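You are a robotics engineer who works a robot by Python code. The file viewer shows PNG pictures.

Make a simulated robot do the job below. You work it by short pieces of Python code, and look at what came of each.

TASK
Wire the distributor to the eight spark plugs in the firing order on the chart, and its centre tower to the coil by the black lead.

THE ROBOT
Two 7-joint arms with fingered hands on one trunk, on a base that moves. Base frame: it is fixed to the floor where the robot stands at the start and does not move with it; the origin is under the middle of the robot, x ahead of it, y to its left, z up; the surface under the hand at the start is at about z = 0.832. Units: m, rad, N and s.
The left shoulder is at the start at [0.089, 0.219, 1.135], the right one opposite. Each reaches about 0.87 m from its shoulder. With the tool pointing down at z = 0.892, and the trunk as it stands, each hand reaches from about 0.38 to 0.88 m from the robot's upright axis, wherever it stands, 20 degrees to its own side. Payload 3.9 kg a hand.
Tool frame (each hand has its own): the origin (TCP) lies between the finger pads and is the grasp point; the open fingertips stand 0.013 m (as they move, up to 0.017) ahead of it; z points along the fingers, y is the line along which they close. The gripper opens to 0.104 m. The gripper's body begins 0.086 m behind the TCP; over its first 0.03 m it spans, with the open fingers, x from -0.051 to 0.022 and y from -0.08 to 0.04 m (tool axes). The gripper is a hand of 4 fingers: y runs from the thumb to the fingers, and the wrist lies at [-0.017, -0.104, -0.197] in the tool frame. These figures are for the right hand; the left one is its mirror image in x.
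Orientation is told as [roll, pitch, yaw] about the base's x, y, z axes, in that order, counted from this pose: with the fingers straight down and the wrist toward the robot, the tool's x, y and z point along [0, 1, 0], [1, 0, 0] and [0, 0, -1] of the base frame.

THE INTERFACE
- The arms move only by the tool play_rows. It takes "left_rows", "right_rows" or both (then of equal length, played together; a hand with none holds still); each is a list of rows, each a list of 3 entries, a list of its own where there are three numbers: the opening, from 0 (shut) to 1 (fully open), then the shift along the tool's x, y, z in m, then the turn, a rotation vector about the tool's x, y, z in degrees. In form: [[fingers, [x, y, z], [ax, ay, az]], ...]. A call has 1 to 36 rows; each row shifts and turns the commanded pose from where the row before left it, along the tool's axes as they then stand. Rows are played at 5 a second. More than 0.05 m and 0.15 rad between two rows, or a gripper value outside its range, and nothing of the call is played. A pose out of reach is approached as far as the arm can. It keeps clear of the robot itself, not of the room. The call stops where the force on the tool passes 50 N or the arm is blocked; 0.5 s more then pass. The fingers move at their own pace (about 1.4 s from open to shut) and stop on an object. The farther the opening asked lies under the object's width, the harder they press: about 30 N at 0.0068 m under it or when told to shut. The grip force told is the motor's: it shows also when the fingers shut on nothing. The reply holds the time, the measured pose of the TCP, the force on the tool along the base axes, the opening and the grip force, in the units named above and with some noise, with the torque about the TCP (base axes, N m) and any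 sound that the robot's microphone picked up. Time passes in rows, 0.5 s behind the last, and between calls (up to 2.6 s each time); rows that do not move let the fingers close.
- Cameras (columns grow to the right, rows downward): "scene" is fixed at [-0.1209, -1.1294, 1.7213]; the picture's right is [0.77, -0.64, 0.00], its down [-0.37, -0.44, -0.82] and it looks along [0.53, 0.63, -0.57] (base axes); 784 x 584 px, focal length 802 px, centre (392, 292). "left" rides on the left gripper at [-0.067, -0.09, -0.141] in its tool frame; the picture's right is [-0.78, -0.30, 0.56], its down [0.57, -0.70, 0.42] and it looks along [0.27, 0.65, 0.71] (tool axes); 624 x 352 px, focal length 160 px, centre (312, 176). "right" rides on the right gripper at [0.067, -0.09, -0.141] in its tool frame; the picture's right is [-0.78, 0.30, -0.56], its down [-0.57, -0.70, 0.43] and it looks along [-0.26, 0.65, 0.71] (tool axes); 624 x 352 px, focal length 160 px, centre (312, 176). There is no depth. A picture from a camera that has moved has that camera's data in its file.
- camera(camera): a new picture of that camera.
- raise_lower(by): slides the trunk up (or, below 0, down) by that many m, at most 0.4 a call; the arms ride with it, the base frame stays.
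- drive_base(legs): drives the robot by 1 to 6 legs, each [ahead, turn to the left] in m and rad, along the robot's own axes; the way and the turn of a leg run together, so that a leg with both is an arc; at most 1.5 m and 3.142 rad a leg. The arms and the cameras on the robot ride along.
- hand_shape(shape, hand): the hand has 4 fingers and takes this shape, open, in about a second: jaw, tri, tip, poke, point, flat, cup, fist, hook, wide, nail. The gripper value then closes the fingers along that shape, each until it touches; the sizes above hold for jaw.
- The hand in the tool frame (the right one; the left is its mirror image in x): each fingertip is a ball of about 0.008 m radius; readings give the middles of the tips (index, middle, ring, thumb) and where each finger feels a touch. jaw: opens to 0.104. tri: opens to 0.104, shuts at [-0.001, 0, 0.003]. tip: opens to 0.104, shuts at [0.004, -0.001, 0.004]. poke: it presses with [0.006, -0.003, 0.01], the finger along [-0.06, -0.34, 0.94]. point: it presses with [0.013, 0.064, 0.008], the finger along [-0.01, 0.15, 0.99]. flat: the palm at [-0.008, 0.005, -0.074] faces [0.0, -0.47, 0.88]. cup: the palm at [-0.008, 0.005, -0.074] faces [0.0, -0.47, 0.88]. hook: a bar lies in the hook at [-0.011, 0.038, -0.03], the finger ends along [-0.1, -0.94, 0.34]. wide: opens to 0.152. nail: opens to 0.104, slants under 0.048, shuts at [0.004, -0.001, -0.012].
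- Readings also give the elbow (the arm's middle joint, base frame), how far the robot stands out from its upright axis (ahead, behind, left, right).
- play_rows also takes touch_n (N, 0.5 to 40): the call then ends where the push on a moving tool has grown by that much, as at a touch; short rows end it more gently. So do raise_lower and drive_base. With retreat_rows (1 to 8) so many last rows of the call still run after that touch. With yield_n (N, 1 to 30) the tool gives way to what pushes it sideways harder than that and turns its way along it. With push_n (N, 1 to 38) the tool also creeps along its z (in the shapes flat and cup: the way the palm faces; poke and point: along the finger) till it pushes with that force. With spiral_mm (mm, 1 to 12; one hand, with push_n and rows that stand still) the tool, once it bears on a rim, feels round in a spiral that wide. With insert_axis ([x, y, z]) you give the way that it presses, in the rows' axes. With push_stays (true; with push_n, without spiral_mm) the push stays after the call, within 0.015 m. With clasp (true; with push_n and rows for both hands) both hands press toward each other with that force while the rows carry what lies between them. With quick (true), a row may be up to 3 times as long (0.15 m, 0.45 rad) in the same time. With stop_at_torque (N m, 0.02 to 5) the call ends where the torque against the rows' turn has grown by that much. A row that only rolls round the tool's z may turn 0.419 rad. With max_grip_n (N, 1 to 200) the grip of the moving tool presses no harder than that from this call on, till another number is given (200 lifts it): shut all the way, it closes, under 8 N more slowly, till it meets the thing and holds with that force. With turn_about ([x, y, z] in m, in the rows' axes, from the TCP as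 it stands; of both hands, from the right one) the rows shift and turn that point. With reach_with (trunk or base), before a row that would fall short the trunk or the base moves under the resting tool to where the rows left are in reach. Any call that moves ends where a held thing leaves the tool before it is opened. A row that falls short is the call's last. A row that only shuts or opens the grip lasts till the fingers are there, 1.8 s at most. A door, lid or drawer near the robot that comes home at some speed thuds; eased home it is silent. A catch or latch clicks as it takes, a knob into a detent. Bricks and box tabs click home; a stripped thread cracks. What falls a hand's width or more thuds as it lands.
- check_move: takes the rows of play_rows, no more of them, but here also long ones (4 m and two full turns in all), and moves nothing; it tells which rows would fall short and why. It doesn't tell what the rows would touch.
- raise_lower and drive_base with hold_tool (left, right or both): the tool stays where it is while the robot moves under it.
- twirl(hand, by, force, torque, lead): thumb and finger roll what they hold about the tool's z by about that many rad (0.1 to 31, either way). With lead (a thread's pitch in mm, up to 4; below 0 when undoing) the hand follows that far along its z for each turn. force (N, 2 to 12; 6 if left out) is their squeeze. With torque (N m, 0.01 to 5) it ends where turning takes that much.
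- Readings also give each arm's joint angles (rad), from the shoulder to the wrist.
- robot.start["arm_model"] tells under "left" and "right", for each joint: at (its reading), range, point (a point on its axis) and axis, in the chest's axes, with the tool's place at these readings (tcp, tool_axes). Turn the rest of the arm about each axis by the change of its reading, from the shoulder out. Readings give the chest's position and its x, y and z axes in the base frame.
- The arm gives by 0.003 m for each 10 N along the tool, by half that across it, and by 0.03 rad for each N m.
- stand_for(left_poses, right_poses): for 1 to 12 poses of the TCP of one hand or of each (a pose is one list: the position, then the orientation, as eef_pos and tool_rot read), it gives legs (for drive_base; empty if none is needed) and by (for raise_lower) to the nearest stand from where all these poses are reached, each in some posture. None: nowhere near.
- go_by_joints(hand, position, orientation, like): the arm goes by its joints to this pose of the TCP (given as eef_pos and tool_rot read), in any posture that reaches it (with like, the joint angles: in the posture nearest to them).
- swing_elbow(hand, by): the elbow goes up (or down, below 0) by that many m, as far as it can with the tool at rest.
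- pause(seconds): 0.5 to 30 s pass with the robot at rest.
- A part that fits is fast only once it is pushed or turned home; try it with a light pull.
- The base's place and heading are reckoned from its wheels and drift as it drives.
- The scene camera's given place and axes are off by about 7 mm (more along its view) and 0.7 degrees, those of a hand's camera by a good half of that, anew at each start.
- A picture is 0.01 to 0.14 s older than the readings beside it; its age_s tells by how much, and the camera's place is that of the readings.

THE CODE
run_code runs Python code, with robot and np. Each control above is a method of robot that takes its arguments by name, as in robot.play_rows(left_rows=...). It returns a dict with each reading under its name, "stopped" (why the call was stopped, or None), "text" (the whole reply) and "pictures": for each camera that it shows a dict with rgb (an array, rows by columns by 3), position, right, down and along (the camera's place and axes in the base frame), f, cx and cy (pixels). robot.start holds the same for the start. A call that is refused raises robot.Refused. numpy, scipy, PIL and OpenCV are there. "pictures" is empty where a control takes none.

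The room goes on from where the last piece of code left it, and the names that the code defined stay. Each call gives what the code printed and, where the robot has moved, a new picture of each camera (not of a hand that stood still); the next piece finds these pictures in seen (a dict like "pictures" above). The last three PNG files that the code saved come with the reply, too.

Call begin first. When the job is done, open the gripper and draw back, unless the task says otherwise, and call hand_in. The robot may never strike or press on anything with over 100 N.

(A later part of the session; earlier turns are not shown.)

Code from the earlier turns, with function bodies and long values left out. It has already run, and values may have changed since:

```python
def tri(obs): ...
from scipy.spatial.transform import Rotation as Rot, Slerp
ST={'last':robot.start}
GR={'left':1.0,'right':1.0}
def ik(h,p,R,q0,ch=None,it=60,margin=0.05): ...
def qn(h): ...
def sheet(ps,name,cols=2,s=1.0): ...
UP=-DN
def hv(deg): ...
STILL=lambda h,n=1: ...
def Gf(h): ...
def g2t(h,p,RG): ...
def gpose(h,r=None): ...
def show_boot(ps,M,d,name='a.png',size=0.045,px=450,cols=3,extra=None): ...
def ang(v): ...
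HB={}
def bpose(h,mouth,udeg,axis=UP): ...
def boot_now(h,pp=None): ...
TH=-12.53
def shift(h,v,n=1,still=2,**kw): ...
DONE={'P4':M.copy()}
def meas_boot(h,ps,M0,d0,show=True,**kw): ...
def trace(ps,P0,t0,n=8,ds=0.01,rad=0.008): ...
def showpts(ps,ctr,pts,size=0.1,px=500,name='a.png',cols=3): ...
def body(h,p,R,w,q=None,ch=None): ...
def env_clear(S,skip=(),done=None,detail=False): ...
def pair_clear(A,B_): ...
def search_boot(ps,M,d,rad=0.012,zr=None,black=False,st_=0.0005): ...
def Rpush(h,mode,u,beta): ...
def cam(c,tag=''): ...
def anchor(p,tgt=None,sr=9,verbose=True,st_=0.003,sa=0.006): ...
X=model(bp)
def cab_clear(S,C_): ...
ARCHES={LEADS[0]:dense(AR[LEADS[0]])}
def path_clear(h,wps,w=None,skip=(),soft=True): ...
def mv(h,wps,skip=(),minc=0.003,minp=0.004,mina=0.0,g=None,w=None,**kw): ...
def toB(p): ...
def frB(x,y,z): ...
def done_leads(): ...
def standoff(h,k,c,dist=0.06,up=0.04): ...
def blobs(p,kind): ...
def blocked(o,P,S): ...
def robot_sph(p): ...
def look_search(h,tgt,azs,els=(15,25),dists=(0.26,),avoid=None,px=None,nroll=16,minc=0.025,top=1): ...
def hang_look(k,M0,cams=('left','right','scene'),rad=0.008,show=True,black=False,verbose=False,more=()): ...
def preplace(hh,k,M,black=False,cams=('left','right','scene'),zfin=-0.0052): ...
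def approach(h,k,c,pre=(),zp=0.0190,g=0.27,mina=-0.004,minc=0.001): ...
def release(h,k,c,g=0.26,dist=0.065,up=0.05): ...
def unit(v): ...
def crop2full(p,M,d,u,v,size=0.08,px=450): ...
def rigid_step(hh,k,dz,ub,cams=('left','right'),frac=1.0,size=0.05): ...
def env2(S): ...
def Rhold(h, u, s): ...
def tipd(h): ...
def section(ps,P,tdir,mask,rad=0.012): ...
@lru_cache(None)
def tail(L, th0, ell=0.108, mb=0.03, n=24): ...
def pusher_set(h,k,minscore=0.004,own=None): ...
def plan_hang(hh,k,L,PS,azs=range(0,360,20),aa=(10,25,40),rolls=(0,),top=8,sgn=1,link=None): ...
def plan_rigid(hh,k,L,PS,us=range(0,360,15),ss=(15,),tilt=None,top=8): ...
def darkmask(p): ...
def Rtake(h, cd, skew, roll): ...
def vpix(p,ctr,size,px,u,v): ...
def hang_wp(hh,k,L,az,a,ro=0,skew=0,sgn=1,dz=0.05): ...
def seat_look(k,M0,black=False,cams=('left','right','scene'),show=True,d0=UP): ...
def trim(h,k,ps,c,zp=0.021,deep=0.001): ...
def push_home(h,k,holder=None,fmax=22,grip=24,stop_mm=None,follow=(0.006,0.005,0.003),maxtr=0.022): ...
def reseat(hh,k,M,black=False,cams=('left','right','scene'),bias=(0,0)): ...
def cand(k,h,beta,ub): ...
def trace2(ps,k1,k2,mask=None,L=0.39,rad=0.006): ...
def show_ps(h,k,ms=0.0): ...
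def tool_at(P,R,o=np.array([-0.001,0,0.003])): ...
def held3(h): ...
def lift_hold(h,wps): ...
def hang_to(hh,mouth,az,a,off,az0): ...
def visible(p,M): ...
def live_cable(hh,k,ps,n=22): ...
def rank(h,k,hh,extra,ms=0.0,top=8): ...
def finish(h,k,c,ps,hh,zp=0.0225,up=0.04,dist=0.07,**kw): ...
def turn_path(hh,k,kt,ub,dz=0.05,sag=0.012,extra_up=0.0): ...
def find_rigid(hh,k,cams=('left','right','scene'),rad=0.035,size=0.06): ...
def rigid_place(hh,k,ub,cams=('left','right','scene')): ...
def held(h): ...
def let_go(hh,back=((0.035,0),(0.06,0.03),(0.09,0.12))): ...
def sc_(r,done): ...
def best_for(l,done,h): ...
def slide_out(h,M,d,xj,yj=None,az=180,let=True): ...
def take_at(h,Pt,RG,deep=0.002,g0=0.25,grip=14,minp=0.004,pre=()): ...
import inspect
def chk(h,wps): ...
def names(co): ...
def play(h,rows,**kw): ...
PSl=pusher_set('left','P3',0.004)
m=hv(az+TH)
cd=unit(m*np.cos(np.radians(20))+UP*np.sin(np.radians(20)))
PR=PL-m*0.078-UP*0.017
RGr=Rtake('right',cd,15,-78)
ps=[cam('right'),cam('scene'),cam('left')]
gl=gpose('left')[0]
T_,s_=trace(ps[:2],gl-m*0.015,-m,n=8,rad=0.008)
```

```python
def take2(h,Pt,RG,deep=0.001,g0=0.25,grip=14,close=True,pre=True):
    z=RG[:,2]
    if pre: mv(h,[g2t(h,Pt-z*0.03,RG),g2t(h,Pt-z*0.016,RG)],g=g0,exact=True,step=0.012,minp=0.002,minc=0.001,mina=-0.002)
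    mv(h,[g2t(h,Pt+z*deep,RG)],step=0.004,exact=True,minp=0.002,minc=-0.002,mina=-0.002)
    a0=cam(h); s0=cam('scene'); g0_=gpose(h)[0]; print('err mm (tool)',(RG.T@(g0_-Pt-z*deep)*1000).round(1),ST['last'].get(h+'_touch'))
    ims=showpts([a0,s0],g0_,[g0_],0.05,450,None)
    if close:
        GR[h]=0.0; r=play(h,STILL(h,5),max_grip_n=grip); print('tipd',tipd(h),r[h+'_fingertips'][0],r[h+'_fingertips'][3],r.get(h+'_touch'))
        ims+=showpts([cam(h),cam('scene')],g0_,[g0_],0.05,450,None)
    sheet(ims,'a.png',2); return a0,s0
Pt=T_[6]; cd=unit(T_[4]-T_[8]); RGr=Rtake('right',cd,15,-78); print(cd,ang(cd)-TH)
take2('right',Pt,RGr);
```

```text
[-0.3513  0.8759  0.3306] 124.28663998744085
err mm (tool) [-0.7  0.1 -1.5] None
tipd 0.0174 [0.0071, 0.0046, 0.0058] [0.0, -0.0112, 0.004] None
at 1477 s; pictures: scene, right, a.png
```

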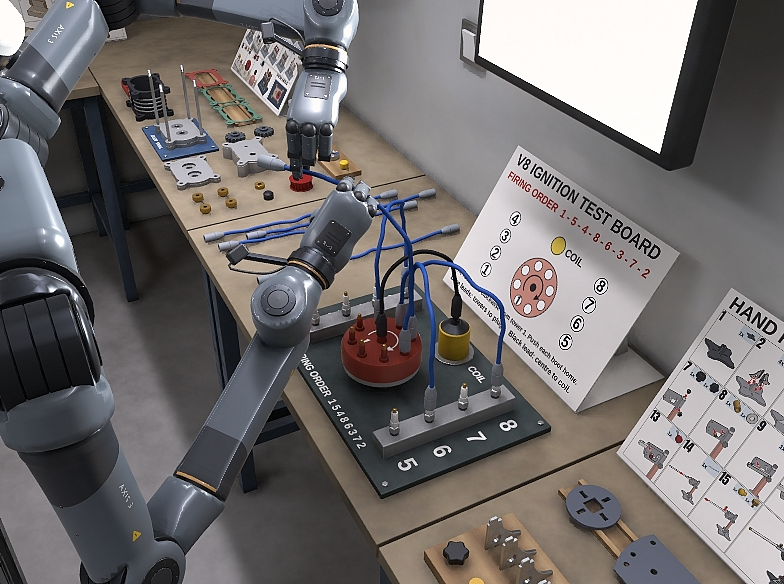

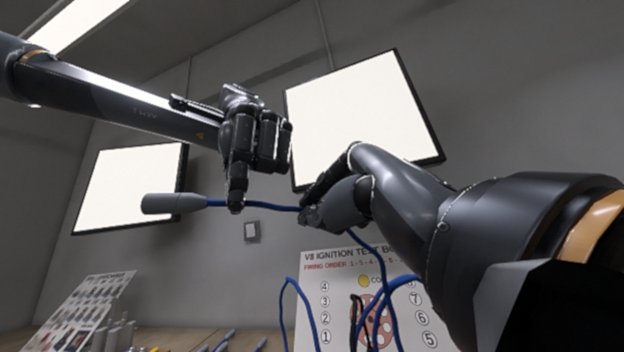

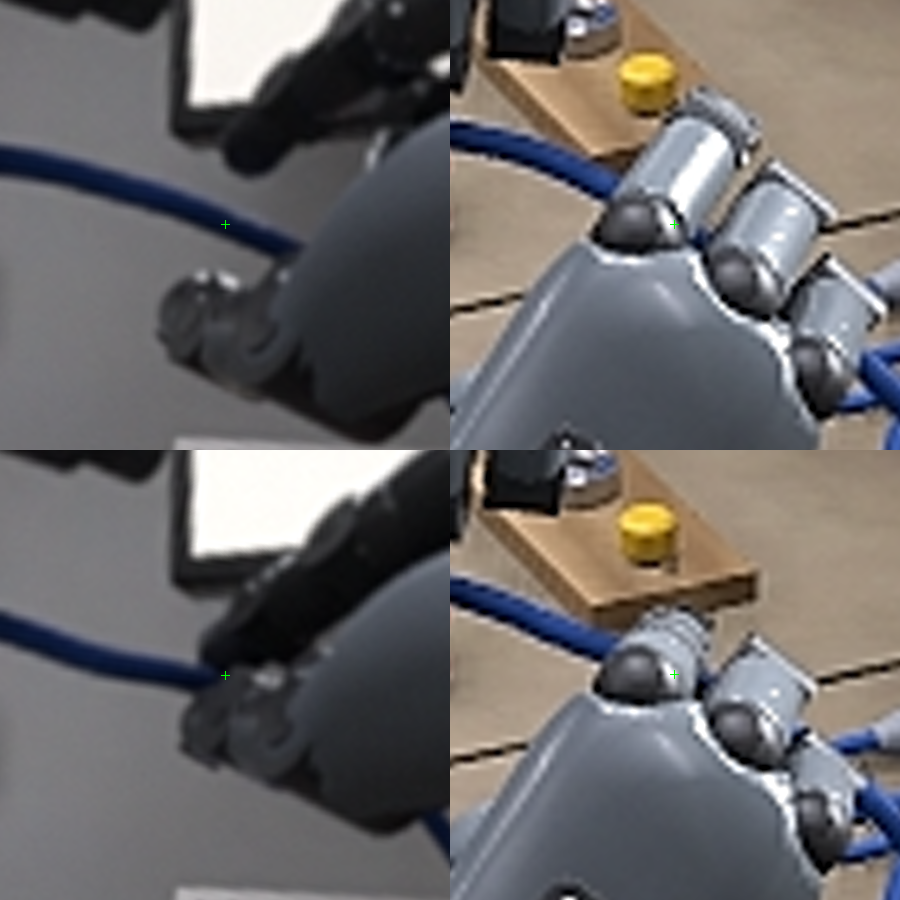

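```python
h='right'; z=gpose(h)[1][:,2]
shift(h,-z*0.012,4,5); print(tipd('right'),tipd('left'),ST['last']['right_mean force'])
a1=cam(h); g1=gpose(h)[0]
shift(h,z*0.012,4,5); print(tipd('right'),tipd('left'),ST['last']['right_fingertips'])
a2=cam(h); g2=gpose(h)[0]
sheet(showpts([a1],g1,[g1],0.05,600,None)+showpts([a2],g2,[g2],0.05,600,None),'a.png',2)
```

```text
0.0174 0.0193 [-0.12, 1.56, 0.57]
0.0174 0.0193 [[0.0071, 0.0046, 0.0058], [-0.0117, -0.0029, -0.0567], [-0.0304, -0.0048, -0.0655], [0.0, -0.0112, 0.004]]
at 1481 s; pictures: scene, a.png
```

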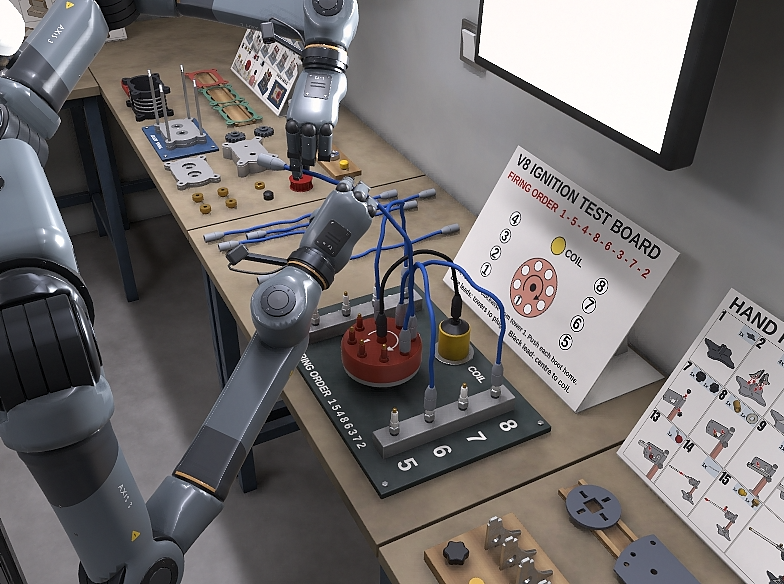

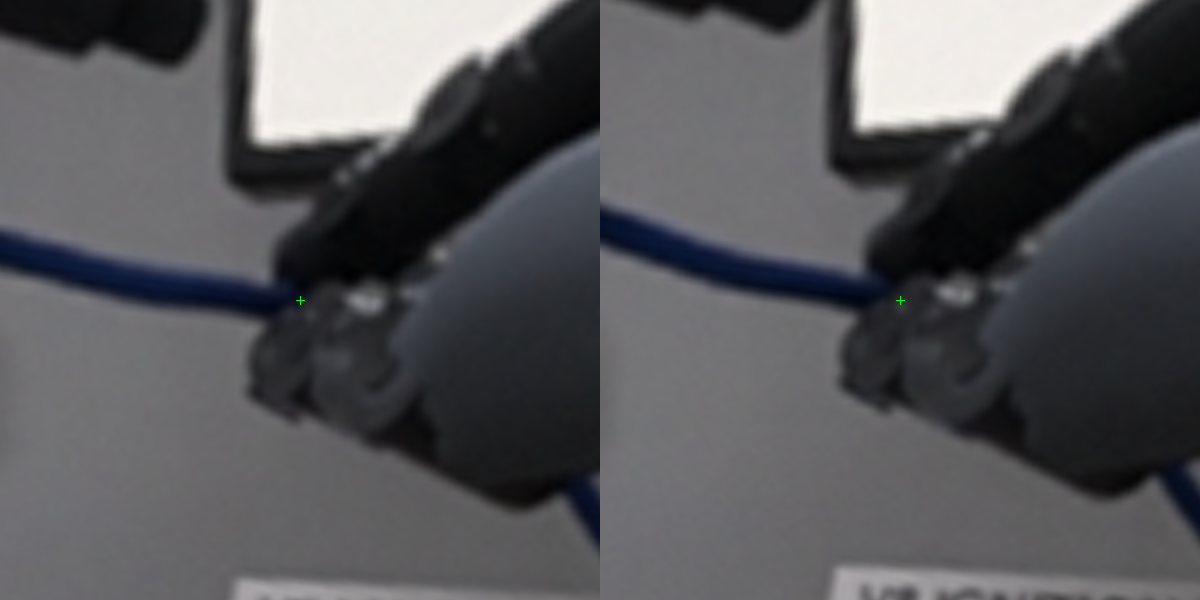

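```python
h='left'; GR[h]=0.3; play(h,STILL(h,4)); print(tipd('right'))
g_,RG=gpose(h)
mv(h,[g2t(h,g_+UP*0.04+hv(110+TH)*0.005,RG),g2t(h,g_+UP*0.06+hv(90+TH)*0.08,RG)],step=0.012,touch_n=4,minp=0.002); held('right')
ps=[cam('right'),cam('left'),cam('scene')]; gr=gpose('right')[0]; showpts(ps,gr+cd*0.07,[gr],0.12,500);
```

```text
0.0174
at 1488 s; pictures: scene, left, a.png
```

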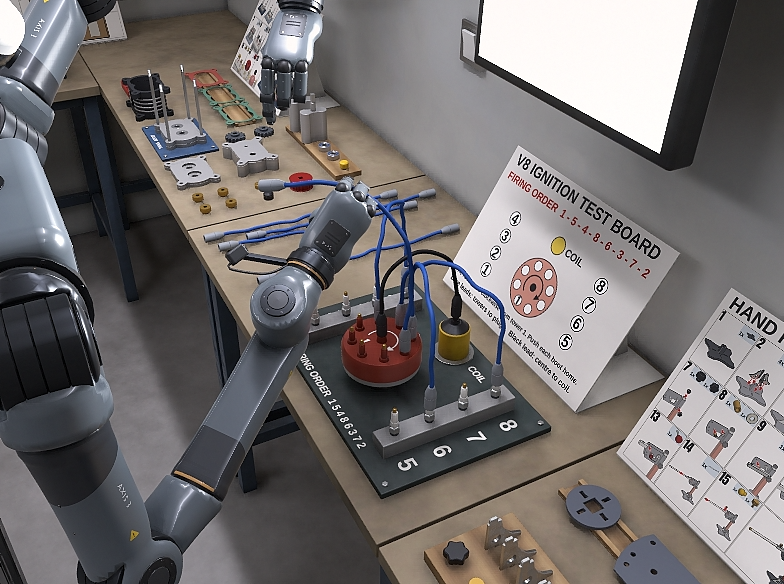

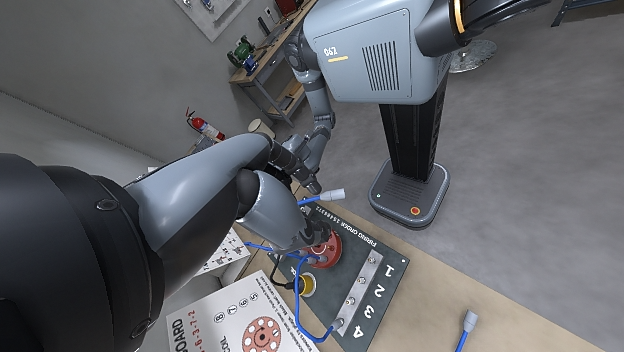

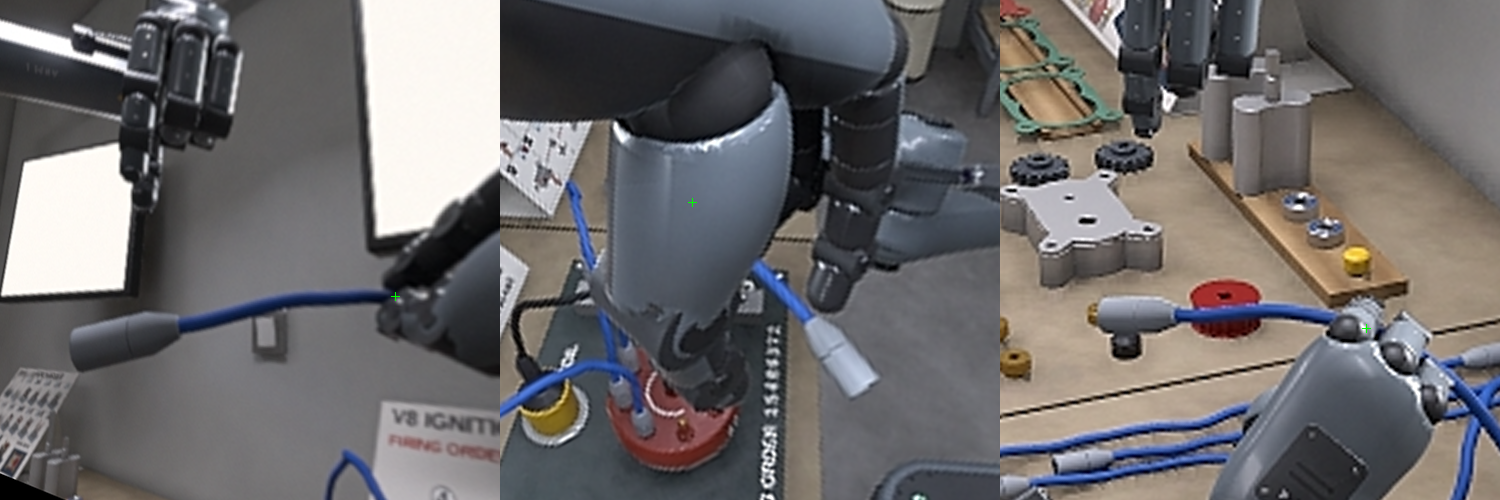

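```python
ctr=gr+cd*0.07
Jb=tri([vpix(ps[0],ctr,0.12,500,180,325),vpix(ps[1],ctr,0.12,500,315,322),vpix(ps[2],ctr,0.12,500,175,314)])
Mb=tri([vpix(ps[0],ctr,0.12,500,75,349),vpix(ps[1],ctr,0.12,500,364,386),vpix(ps[2],ctr,0.12,500,101,314)])
print(np.linalg.norm(Jb-Mb),np.linalg.norm(Jb-gr)); db=unit(Jb-Mb)
M,d=meas_boot('right',ps,Jb-db*0.042,db,rgs=(3,2,1.5,1.5))
cP=cand('P3','left',52,90); soL=standoff('left','P3',cP,0.10,0.05)
print(path_clear('left',[soL]),chk('left',[soL]).split('\n')[0][:150],qn('left'),cP['q'])
```

```text
0.04187129968566619 0.09881728687425909
mouth [ 0.4193 -0.1963  1.167 ] axis [ 0.4781 -0.8435  0.2448] in tool [ 0.1024 -0.0961  0.0261] [-0.6485  0.7329 -0.2056]
(0.0949, 'P4', 0.1039, 0.36, 0.0707, 'T3') every row is in reach [ 2.124  1.241 -1.929  1.443 -0.382  1.682  1.562] [ 0.3183  0.8498 -0.5021  1.7801  1.1026 -0.7086  1.0291]
at 1488 s; pictures: scene, a.png
```

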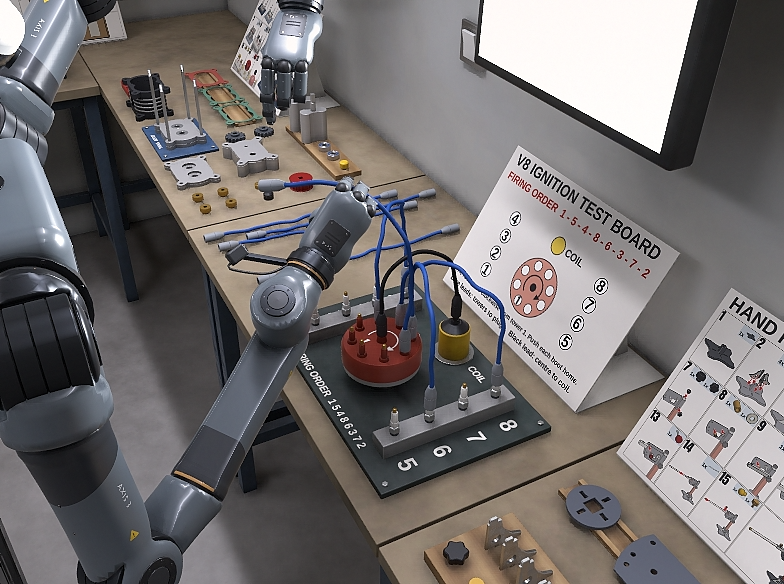

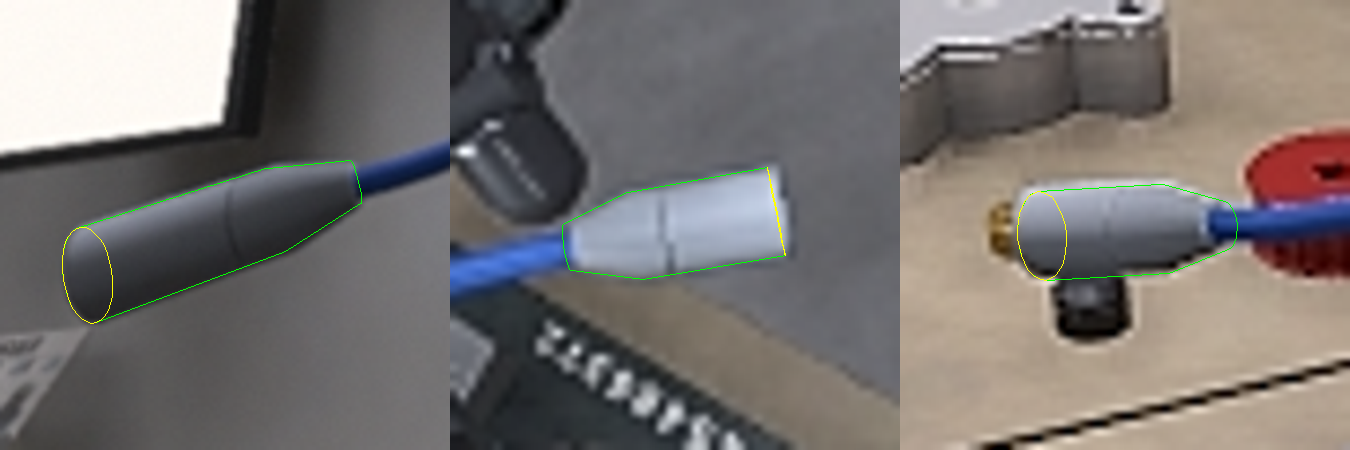

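```python
soL=standoff('left','P3',cP,0.12,0.06)
via=g2t('left',frB(0.55,0.04,1.2),Rpush('left','up',100+TH,25))
print(path_clear('left',[via,soL]))
mv('left',[via,soL],step=0.025,g=0.27,touch_n=5); print(qn('left'))
dt=unit(np.array([-0.87,0.42,-0.24])); HB['right']=(Gf('right')[0]-dt*0.14,dt)
for ub in (190,200):
    wps=turn_path('right','P3','T6',ub,dz=0.04,sag=0.02)
```

```text
(0.1157, 'P4', 0.1192, -0.16, 0.108, 'T3')
left hand would fall short: row 19, 20, 21, 22, 23, 24, 25, 26 (row 19: joint 3, 7 at its end (1 is at the shoulder); short by 0.005 m and 0.105 rad; another posture of the arm reaches the last pose; with reach_with the robot looks for a place from which the rows are in reach)
Traceback (most recent call last):
  File "code253", line 4, in <module>
    mv('left',[via,soL],step=0.025,g=0.27,touch_n=5); print(qn('left'))
    ~~^^^^^^^^^^^^^^^^^^^^^^^^^^^^^^^^^^^^^^^^^^^^^^
  File "code67", line 20, in mv
    kw.setdefault('quiet',True); r=goto(h,*wps[-1],via=wps[:-1],g=g,**kw)
                                   ~~~~^^^^^^^^^^^^^^^^^^^^^^^^^^^^^^^^^^
  File "code16", line 8, in goto
    if 'every row' not in t: print(t.split('\n')[0]); raise Abort('reach')
                                                      ^^^^^^^^^^^^^^^^^^^^
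Abort: reach
at 1488 s; pictures: scene
```

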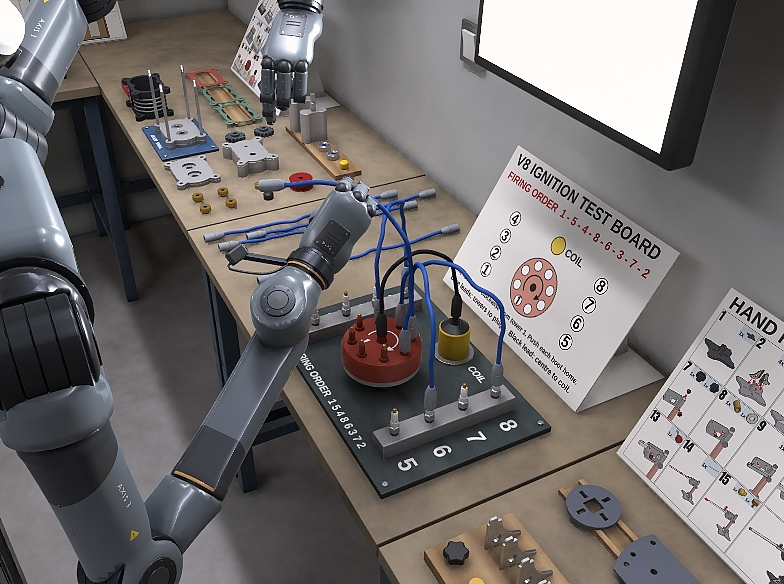

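```python
def spread(h,vias,end,ts=None):
    g_,RG=gpose(h); Re=end[1]@Gf(h)[1]; ge=end[0]+end[1]@Gf(h)[0]; rv=Rot.from_matrix(RG.T@Re).as_rotvec()
    P=[g_]+[np.array(v) for v in vias]+[ge]; s=np.cumsum([np.linalg.norm(b-a) for a,b in zip(P,P[1:])]); s=s/s[-1] if ts is None else list(ts)+[1]
    return [g2t(h,p_,RG@Rot.from_rotvec(rv*t).as_matrix()) for p_,t in zip(P[1:],s)]
wl=spread('left',[frB(0.55,0.06,1.22)],soL); print(path_clear('left',wl))
mv('left',wl,step=0.025,g=0.27,touch_n=5); print(qn('left'))
dt=unit(np.array([-0.87,0.42,-0.24])); HB['right']=(Gf('right')[0]-dt*0.14,dt)
for ub in (190,200):
    wps=turn_path('right','P3','T6',ub,dz=0.04,sag=0.02)
```

```text
(0.1157, 'P4', 0.1228, 0.33, 0.1062, 'T3')
[ 1.393  1.442 -2.058  1.632  0.435  0.351  2.36 ]
0.0 [ 0.548 -0.201  1.17 ] span 0.23 mouth [ 0.463 -0.092  1.189] other 0.216 arch 0.121 env 0.198
0.25 [ 0.575 -0.168  1.149] span 0.217 mouth [ 0.5   -0.057  1.109] other 0.162 arch 0.079 env 0.178
0.5 [ 0.603 -0.136  1.127] span 0.214 mouth [ 0.547 -0.046  1.036] other 0.122 arch 0.043 env 0.118
0.75 [ 0.631 -0.104  1.107] span 0.221 mouth [ 0.602 -0.053  0.979] other 0.085 arch 0.023 env 0.062
1.0 [ 0.659 -0.072  1.087] span 0.238 mouth [ 0.659 -0.072  0.947] other 0.1 arch 0.023 env 0.027
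(0.0886, 'T1', 0.1327, 0.4, 0.011, 'T3') every row is in reach
0.0 [ 0.548 -0.201  1.17 ] span 0.23 mouth [ 0.463 -0.092  1.189] other 0.216 arch 0.121 env 0.198
0.25 [ 0.575 -0.168  1.149] span 0.217 mouth [ 0.496 -0.06   1.109] other 0.166 arch 0.08 env 0.178
0.5 [ 0.603 -0.136  1.128] span 0.214 mouth [ 0.542 -0.049  1.035] other 0.127 arch 0.043 env 0.118
0.75 [ 0.631 -0.104  1.107] span 0.221 mouth [ 0.598 -0.056  0.979] other 0.088 arch 0.023 env 0.061
1.0 [ 0.659 -0.072  1.087] span 0.238 mouth [ 0.659 -0.072  0.947] other 0.1 arch 0.023 env 0.027
(0.0733, 'T1', 0.1408, 0.4, 0.0083, 'T3') every row is in reach
at 1507 s; pictures: scene, left
```

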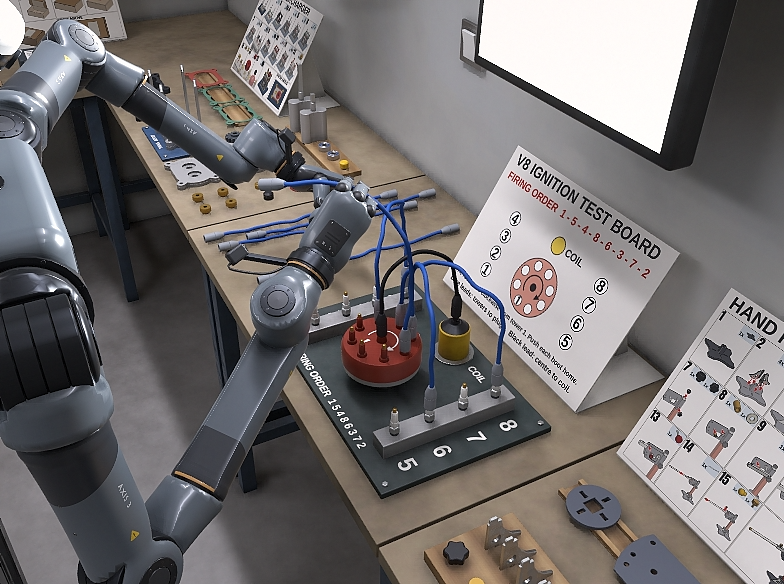

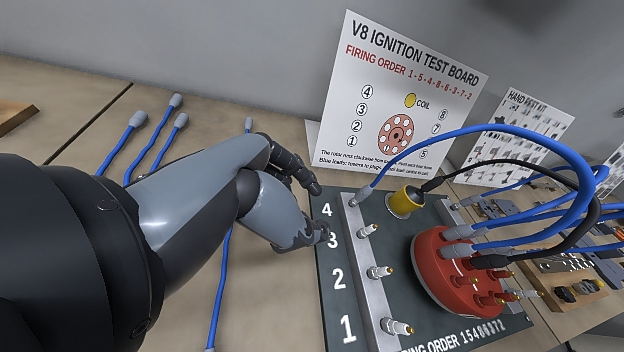

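```python
wps=turn_path('right','P3','T6',195,dz=0.04,sag=0.012)
r=mv('right',wps[:4],step=0.008,astep=0.05,touch_n=3.5); held('right'); print(tipd('right'),r['right_mean force'],qn('right'))
```

```text
0.0 [ 0.548 -0.201  1.178] span 0.238 mouth [ 0.463 -0.092  1.197] other 0.218 arch 0.127 env 0.205
0.25 [ 0.575 -0.168  1.155] span 0.223 mouth [ 0.498 -0.059  1.115] other 0.164 arch 0.084 env 0.183
0.5 [ 0.603 -0.136  1.132] span 0.217 mouth [ 0.545 -0.048  1.04 ] other 0.126 arch 0.046 env 0.122
0.75 [ 0.631 -0.104  1.109] span 0.222 mouth [ 0.6   -0.055  0.981] other 0.087 arch 0.024 env 0.063
1.0 [ 0.659 -0.072  1.087] span 0.238 mouth [ 0.659 -0.072  0.947] other 0.1 arch 0.023 env 0.027
(0.0801, 'T1', 0.1392, 0.39, 0.0102, 'T3') every row is in reach
0.0169 [-0.07, 0.0, -0.33] [ 0.667  0.592 -0.913  1.752 -1.187 -0.237  1.395]
at 1514 s; pictures: scene, right
```

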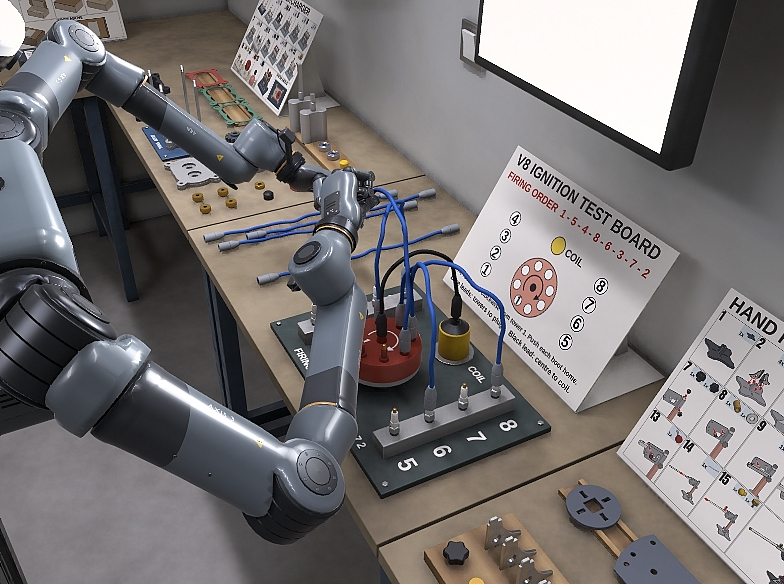

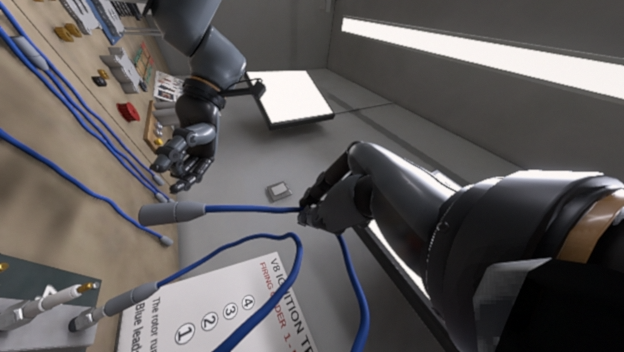

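```python
M,d,ps=find_rigid('right','P3',cams=('left','right'))
gr=gpose('right')[0]; ims=show_boot(ps,M,d,None,extra=[X['P3']],size=0.06)+showpts(ps,gr,[gr],0.05,450,None); sheet(ims,'a.png',3); print(tipd('right'))
```

```text
[1.11, 1.02] ['left', 'right']
mouth [ 0.5682 -0.1939  0.9782] axis [ 0.0786 -0.2687  0.96  ] in tool [ 0.1213 -0.0728  0.0314] [-0.791   0.5405 -0.2866]
rel mm [-58.4  16.6  71.7] tilt 16.3
0.0169
at 1515 s; pictures: a.png
```

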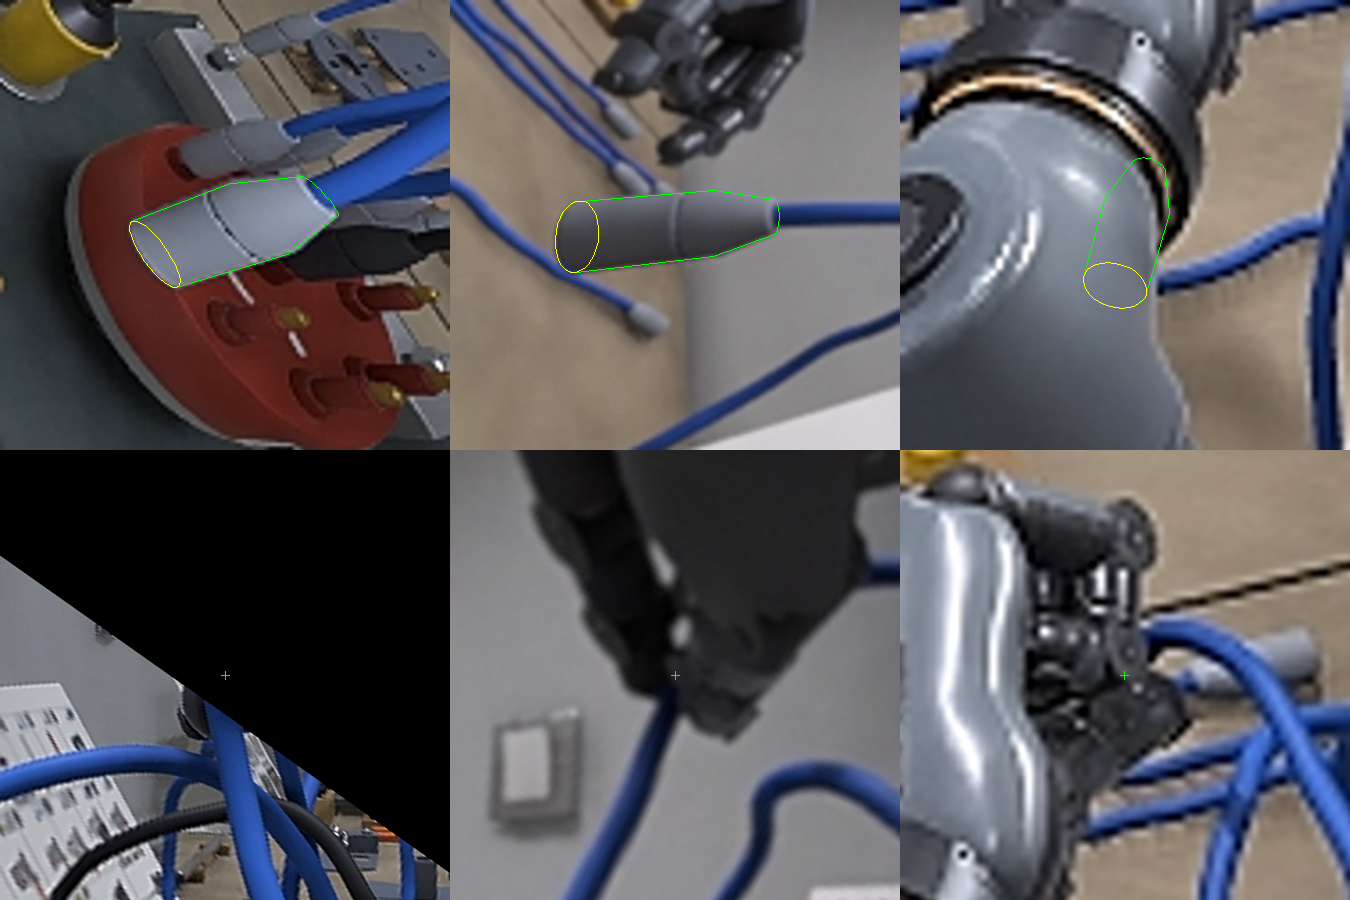

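```python
M,d,ps=rigid_step('right','P3',0.04,192,cams=('left','right'),frac=0.8); print(tipd('right'))
M,d,ps=rigid_place('right','P3',192,cams=('left','right')); print(tipd('right'))
```

```text
NOT CLEAR (0.0722, 'C', 0.1494, 0.81, -0.0042, 'T3')
Traceback (most recent call last):
  File "code257", line 1, in <module>
    M,d,ps=rigid_step('right','P3',0.04,192,cams=('left','right'),frac=0.8); print(tipd('right'))
           ~~~~~~~~~~^^^^^^^^^^^^^^^^^^^^^^^^^^^^^^^^^^^^^^^^^^^^^^^^^^^^^^
  File "code104", line 4, in rigid_step
    mv(hh,[(p1,R1)],step=0.008,astep=0.05,touch_n=4,exact=True,mina=-0.002)
    ~~^^^^^^^^^^^^^^^^^^^^^^^^^^^^^^^^^^^^^^^^^^^^^^^^^^^^^^^^^^^^^^^^^^^^^
  File "code67", line 19, in mv
    if pc[0]<minc or pc[2]<minp or pc[4]<mina: print('NOT CLEAR',pc); raise Abort('clearance')
                                                                      ^^^^^^^^^^^^^^^^^^^^^^^^
Abort: clearance
at 1515 s; pictures: none, as the robot has not moved
```

```python
def hold_opts(hh,k,PS,ubs,dzs=(0.04,0.02,-0.005,-0.02),top=3):
    for ub in ubs:
        Ss=[]; q=qn(hh)
        for dz in dzs:
            p_,R_=bpose(hh,X[k]+UP*dz,ub+TH); q,e,mg,_=ik(hh,p_,R_,q); Ss.append(body(hh,p_,R_,0.003,q))
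        ac=[min((cab_clear(S,C_),l[0]) for l,C_ in ARCHES.items()) for S in Ss]; ec=min(env_clear(S) for S in Ss)
        SS=np.vstack(Ss[-2:]); pr=sorted([(min(pair_clear(SS,x[2])*0.6,x[0]),x[1]['beta'],x[1]['ub'],round(pair_clear(SS,x[2])*1e3),round(x[3]*1e3),round(x[4]*1e3)) for x in PS],reverse=True)[:top]
        print(ub,'mg',round(mg if e<0.002 else -e,2),'arch',[(round(a*1e3),l) for a,l in ac],'env',round(ec[0]*1e3),ec[1],[x[1:] for x in pr])
hold_opts('right','P3',PSl,range(160,215,10))
```

```text
160 mg 0.55 arch [(4, 'T3'), (15, 'T3'), (27, 'T3'), (30, 'T3')] env 57 P1 [(52, 80, 1, 11, 9), (52, 90, -10, 18, 13), (52, 100, -19, 23, 18)]
170 mg 0.67 arch [(3, 'T3'), (14, 'T3'), (22, 'T3'), (27, 'T3')] env 57 P1 [(52, 80, 10, 11, 9), (52, 90, 1, 18, 13), (52, 100, -10, 23, 18)]
180 mg 0.77 arch [(3, 'T3'), (14, 'T3'), (16, 'T3'), (23, 'T3')] env 48 T1 [(52, 80, 20, 11, 9), (52, 90, 10, 18, 13), (52, 100, 1, 23, 18)]
190 mg 0.82 arch [(2, 'T3'), (14, 'T3'), (11, 'T3'), (19, 'T3')] env 31 T8 [(52, 90, 20, 18, 13), (52, 80, 32, 11, 9), (52, 100, 10, 23, 18)]
200 mg 0.57 arch [(-1, 'T3'), (6, 'T3'), (7, 'T3'), (12, 'T3')] env 21 T8 [(52, 100, 20, 23, 18), (52, 90, 32, 18, 13), (52, 80, 41, 11, 9)]
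210 mg 0.65 arch [(-10, 'T3'), (-6, 'T3'), (-5, 'T3'), (-3, 'T3')] env 8 T1 [(52, 110, 20, 27, 18), (52, 100, 32, 23, 18), (52, 90, 41, 18, 13)]
at 1515 s; pictures: none, as the robot has not moved
```

```python
UB=188
w_=[bpose('right',X['P3']+UP*0.035+hv(170+TH)*0.03,UB+TH),bpose('right',X['P3']+UP*0.024+hv(170+TH)*0.008,UB+TH)]
print(path_clear('right',w_))
mv('right',w_,step=0.008,astep=0.05,touch_n=3.5,mina=-0.003); print(tipd('right'))
M,d,ps=find_rigid('right','P3',cams=('left','right'))
```

```text
(0.0735, 'T1', 0.1312, 0.76, 0.0144, 'T3')
0.0171
[1.12, 1.13] ['left', 'right']
mouth [ 0.6198 -0.1974  0.9307] axis [-0.0006 -0.0702  0.9975] in tool [ 0.1268 -0.0643  0.0307] [-0.8344  0.4768 -0.2765]
rel mm [-6.8 13.1 24.1] tilt 4.0
at 1521 s; pictures: scene, right, a.png
```

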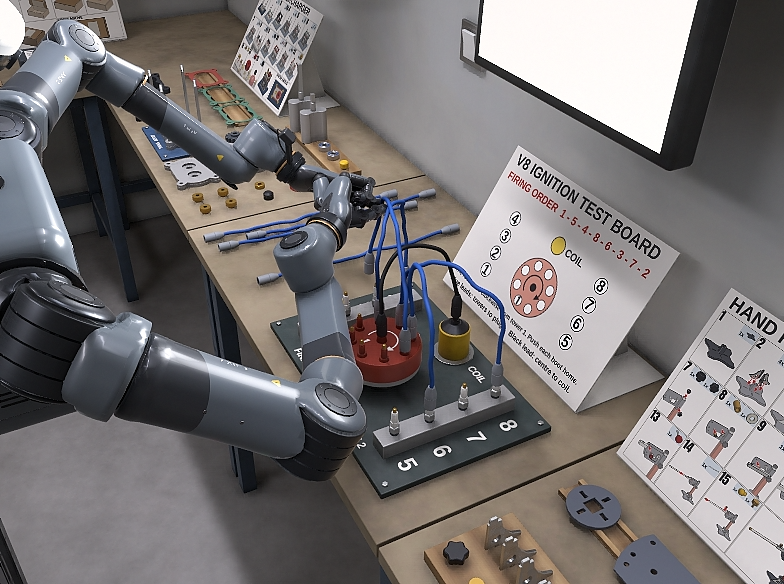

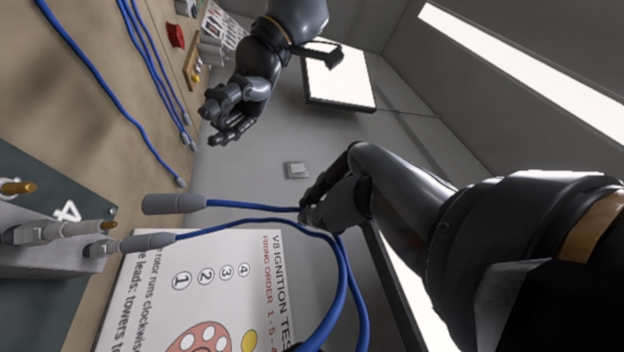

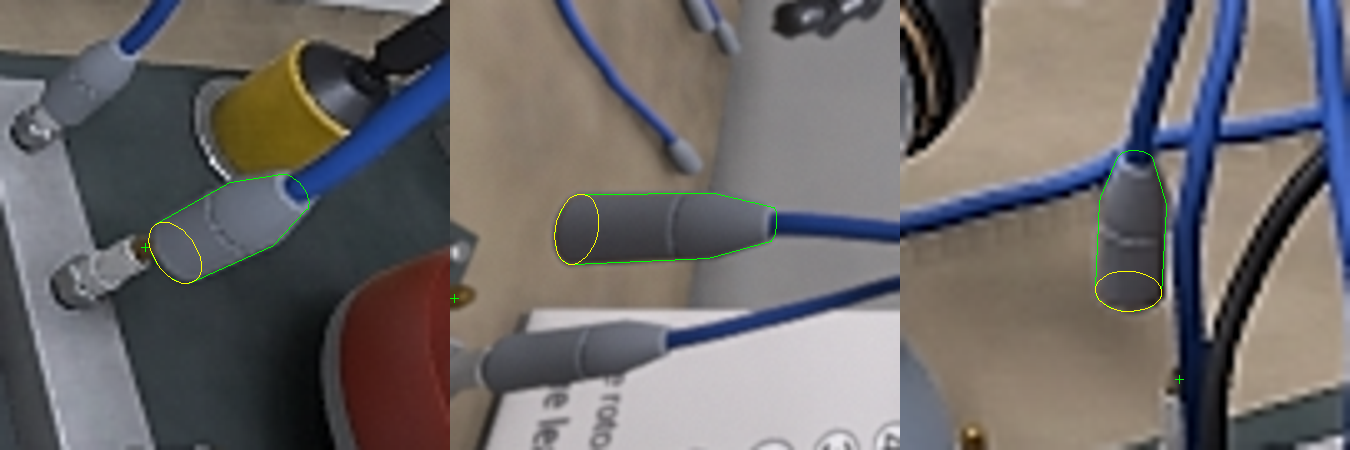

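```python
def rigid_step(hh,k,dz,ub,cams=('left','right'),frac=1.0,size=0.05,mina=-0.008):
    M_,d_=boot_now(hh); ax=unit(d_+(UP-d_)*frac)
    p1,R1=bpose(hh,X[k]+UP*dz,ub+TH,ax)
    mv(hh,[(p1,R1)],step=0.008,astep=0.05,touch_n=4,exact=True,mina=mina)
    ps=[anchor(cam(n),X[k],verbose=False) for n in ('left','right','scene')]; use=[p for p in ps if p['cam'] in cams]
    M_,d_=boot_now(hh); M,s1,s2=search_boot(use,M_,d_,0.015,None,False,0.001); print(s1,s2)
    M,d=meas_boot(hh,use,M,d_,show=False,rgs=(2,1.5,1.5)); show_boot(ps,M,d,extra=[X[k]],size=size)
    print('rel mm',((M-X[k])*1000).round(1),'tilt',np.degrees(np.arccos(d[2])).round(1)); return M,d,ps
M,d,ps=rigid_place('right','P3',UB,cams=('left','right')); print(tipd('right'))
```

```text
[1.14, 1.17] [1.16, 1.17]
mouth [ 0.6272 -0.2118  0.9318] axis [0.0055 0.0006 1.    ] in tool [ 0.1262 -0.0635  0.031 ] [-0.8367  0.4766 -0.2697]
rel mm [ 0.6 -1.3 25.2] tilt 0.3
[1.04, 1.13] [1.12, 1.19]
mouth [ 0.6265 -0.2108  0.9162] axis [0.0073 0.0077 0.9999] in tool [ 0.1285 -0.0634  0.0297] [-0.8363  0.4831 -0.2594]
rel mm [-0.  -0.3  9.6] tilt 0.6
mouth rel [-0.4 -1.5 -3.4] top rel [-0.4 -1.2 38.6] [1.07, 1.13] ['left', 'right']
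0.0164
at 1532 s; pictures: scene, right, a.png
```

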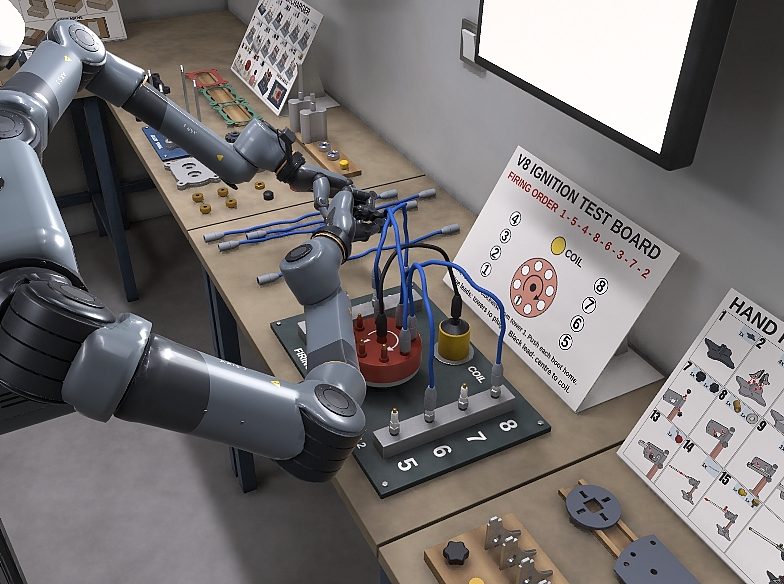

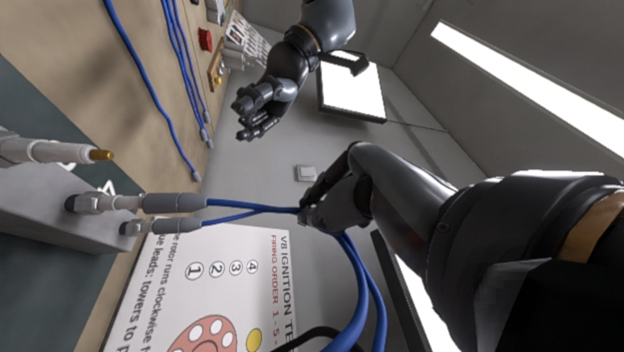

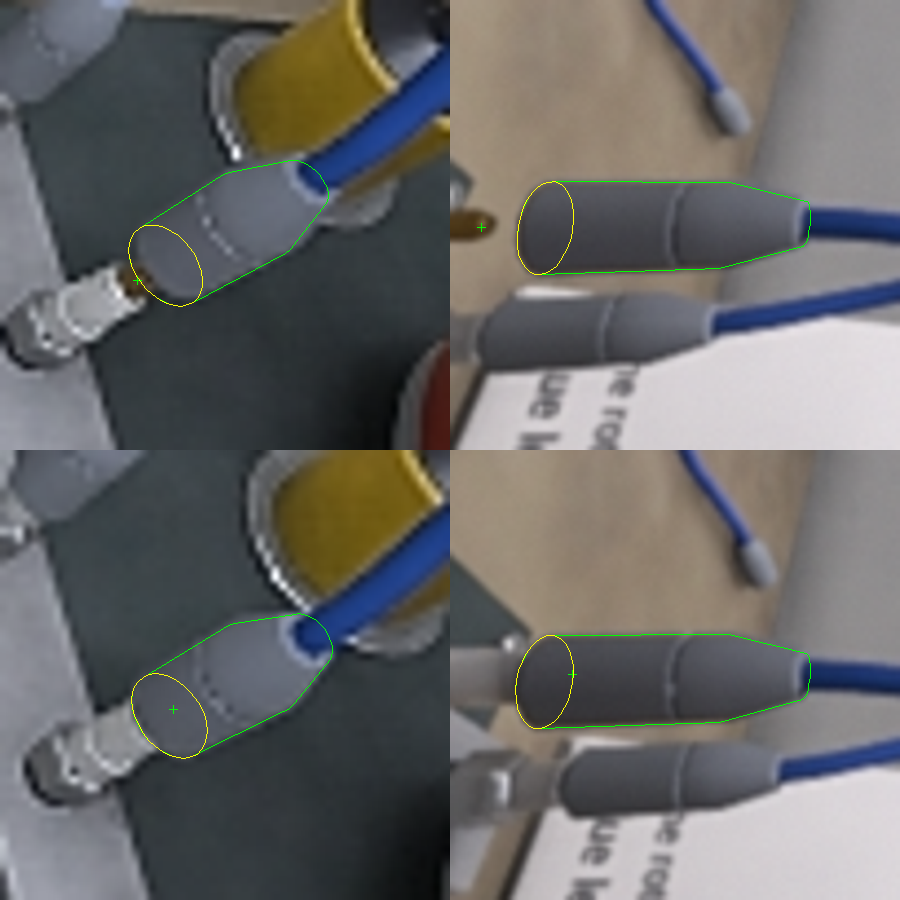

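```python
shift('right',[0.0003,0.0012,-0.0018],3,2,touch_n=3); print(tipd('right'))
M,d,ps=seat_look('P3',X['P3']-UP*0.005,cams=('left','right'),show=False)
cP=dict(cP); cP['ub']=86
ps=approach('left','P3',cP,zp=0.023); print(tipd('right'))
```

```text
0.0164
mouth rel [-0.3 -0.7 -5.8] top rel [-0.3 -0.3 36.2] [1.07, 1.11] ['left', 'right']
left anchor mm [ 1.1 -0.6  0.4] deg [ 0.14 -0.07  0.03] n 6 rms 0.19
pinch rel [-0.8  0.1 22.9] [ 0.3 -0.6 23.4] None
0.0164
at 1540 s; pictures: scene, left, a.png
```

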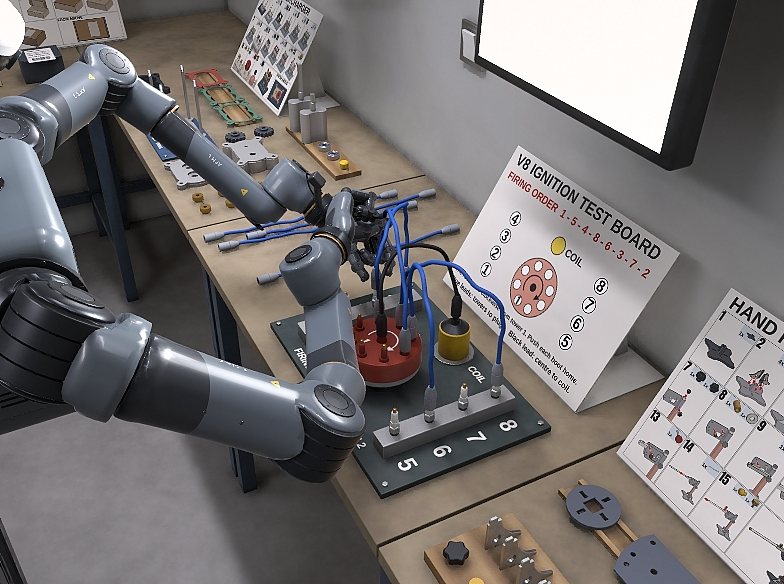

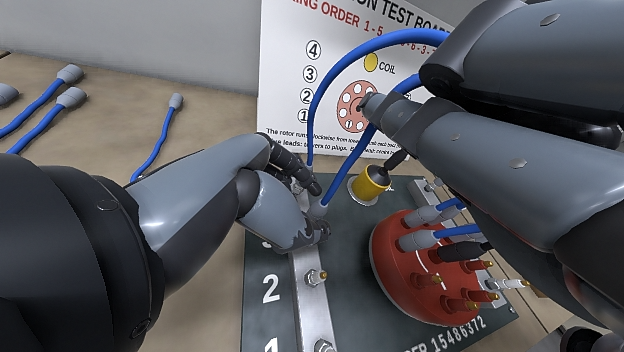

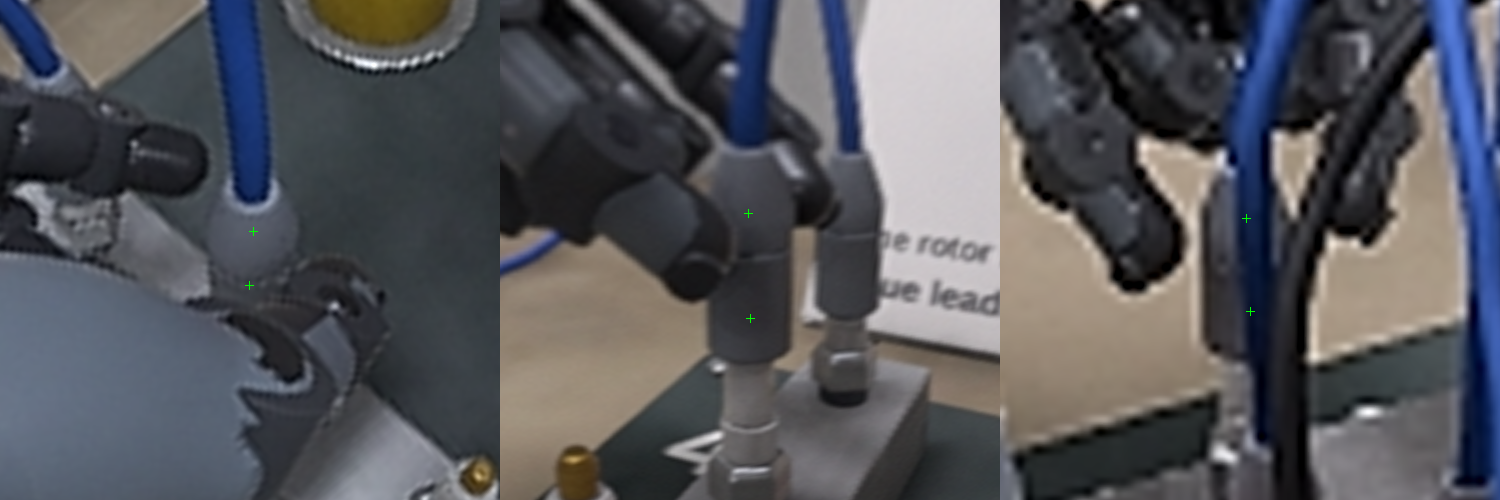

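```python
def finish(h,k,c,ps,hh,zp=0.0225,up=0.04,dist=0.07,**kw):
    trim(h,k,ps,c,zp,0.001); sn=push_home(h,k,hh,**kw)
    if hh: print('holder tipd',tipd(hh))
    if not sn: return sn,None
    release(h,k,c,dist=dist,up=up); DONE[k]=X[k]-UP*0.019
    M,d,ps=seat_look(k,X[k]-UP*0.018)
    return sn,ps
sn,ps=finish('left','P3',cP,ps,'right',zp=0.0225,up=0.025)
```

```text
trim [-0.1 -0.7 -0.7]
closed 0.0097 [[-0.0058, 0.0068, 0.0034], None, None, [0.0013, -0.0085, 0.0029]] [-1.07, -0.11, 0.96]
1.9mm/0N(-2,1)w9.8, 4.1mm/3N(-1,1)w9.8, 6.9mm/2N(-0,1)w9.6, 7.4mm/4N(1,1)w9.7, 7.9mm/5N(0,1)w9.7, 9.3mm/6N(0,0)w9.7, 9.3mm/7N(0,1)w9.7, 10.5mm/11N(0,1)w9.8, 12.2mm/10N(0,0)w9.7, 12.4mm/11N(1,-0)w9.7 snap, 14.7mm/11N(1,-0)w9.8, 13.7mm/13N(1,0)w9.7, 14.2mm/15N(0,-0)w9.7, 15.0mm/17N(0,1)w9.8
F [ 0.2   0.73 16.96] drift [ -0.5   0.2 -15. ] touch [[-0.007, 0.0069, 0.004], None, None, [-0.0009, -0.0104, 0.0032]]
snap True unloaded [ 0.49 -2.36  0.84]
holder tipd 0.0177
mouth rel [  0.2  -0.6 -19.3] top rel [-0.4  0.2 22.7] [1.04, 0.98, 0.73] ['left', 'right', 'scene']
at 1570 s; pictures: scene, right, left, a.png
```

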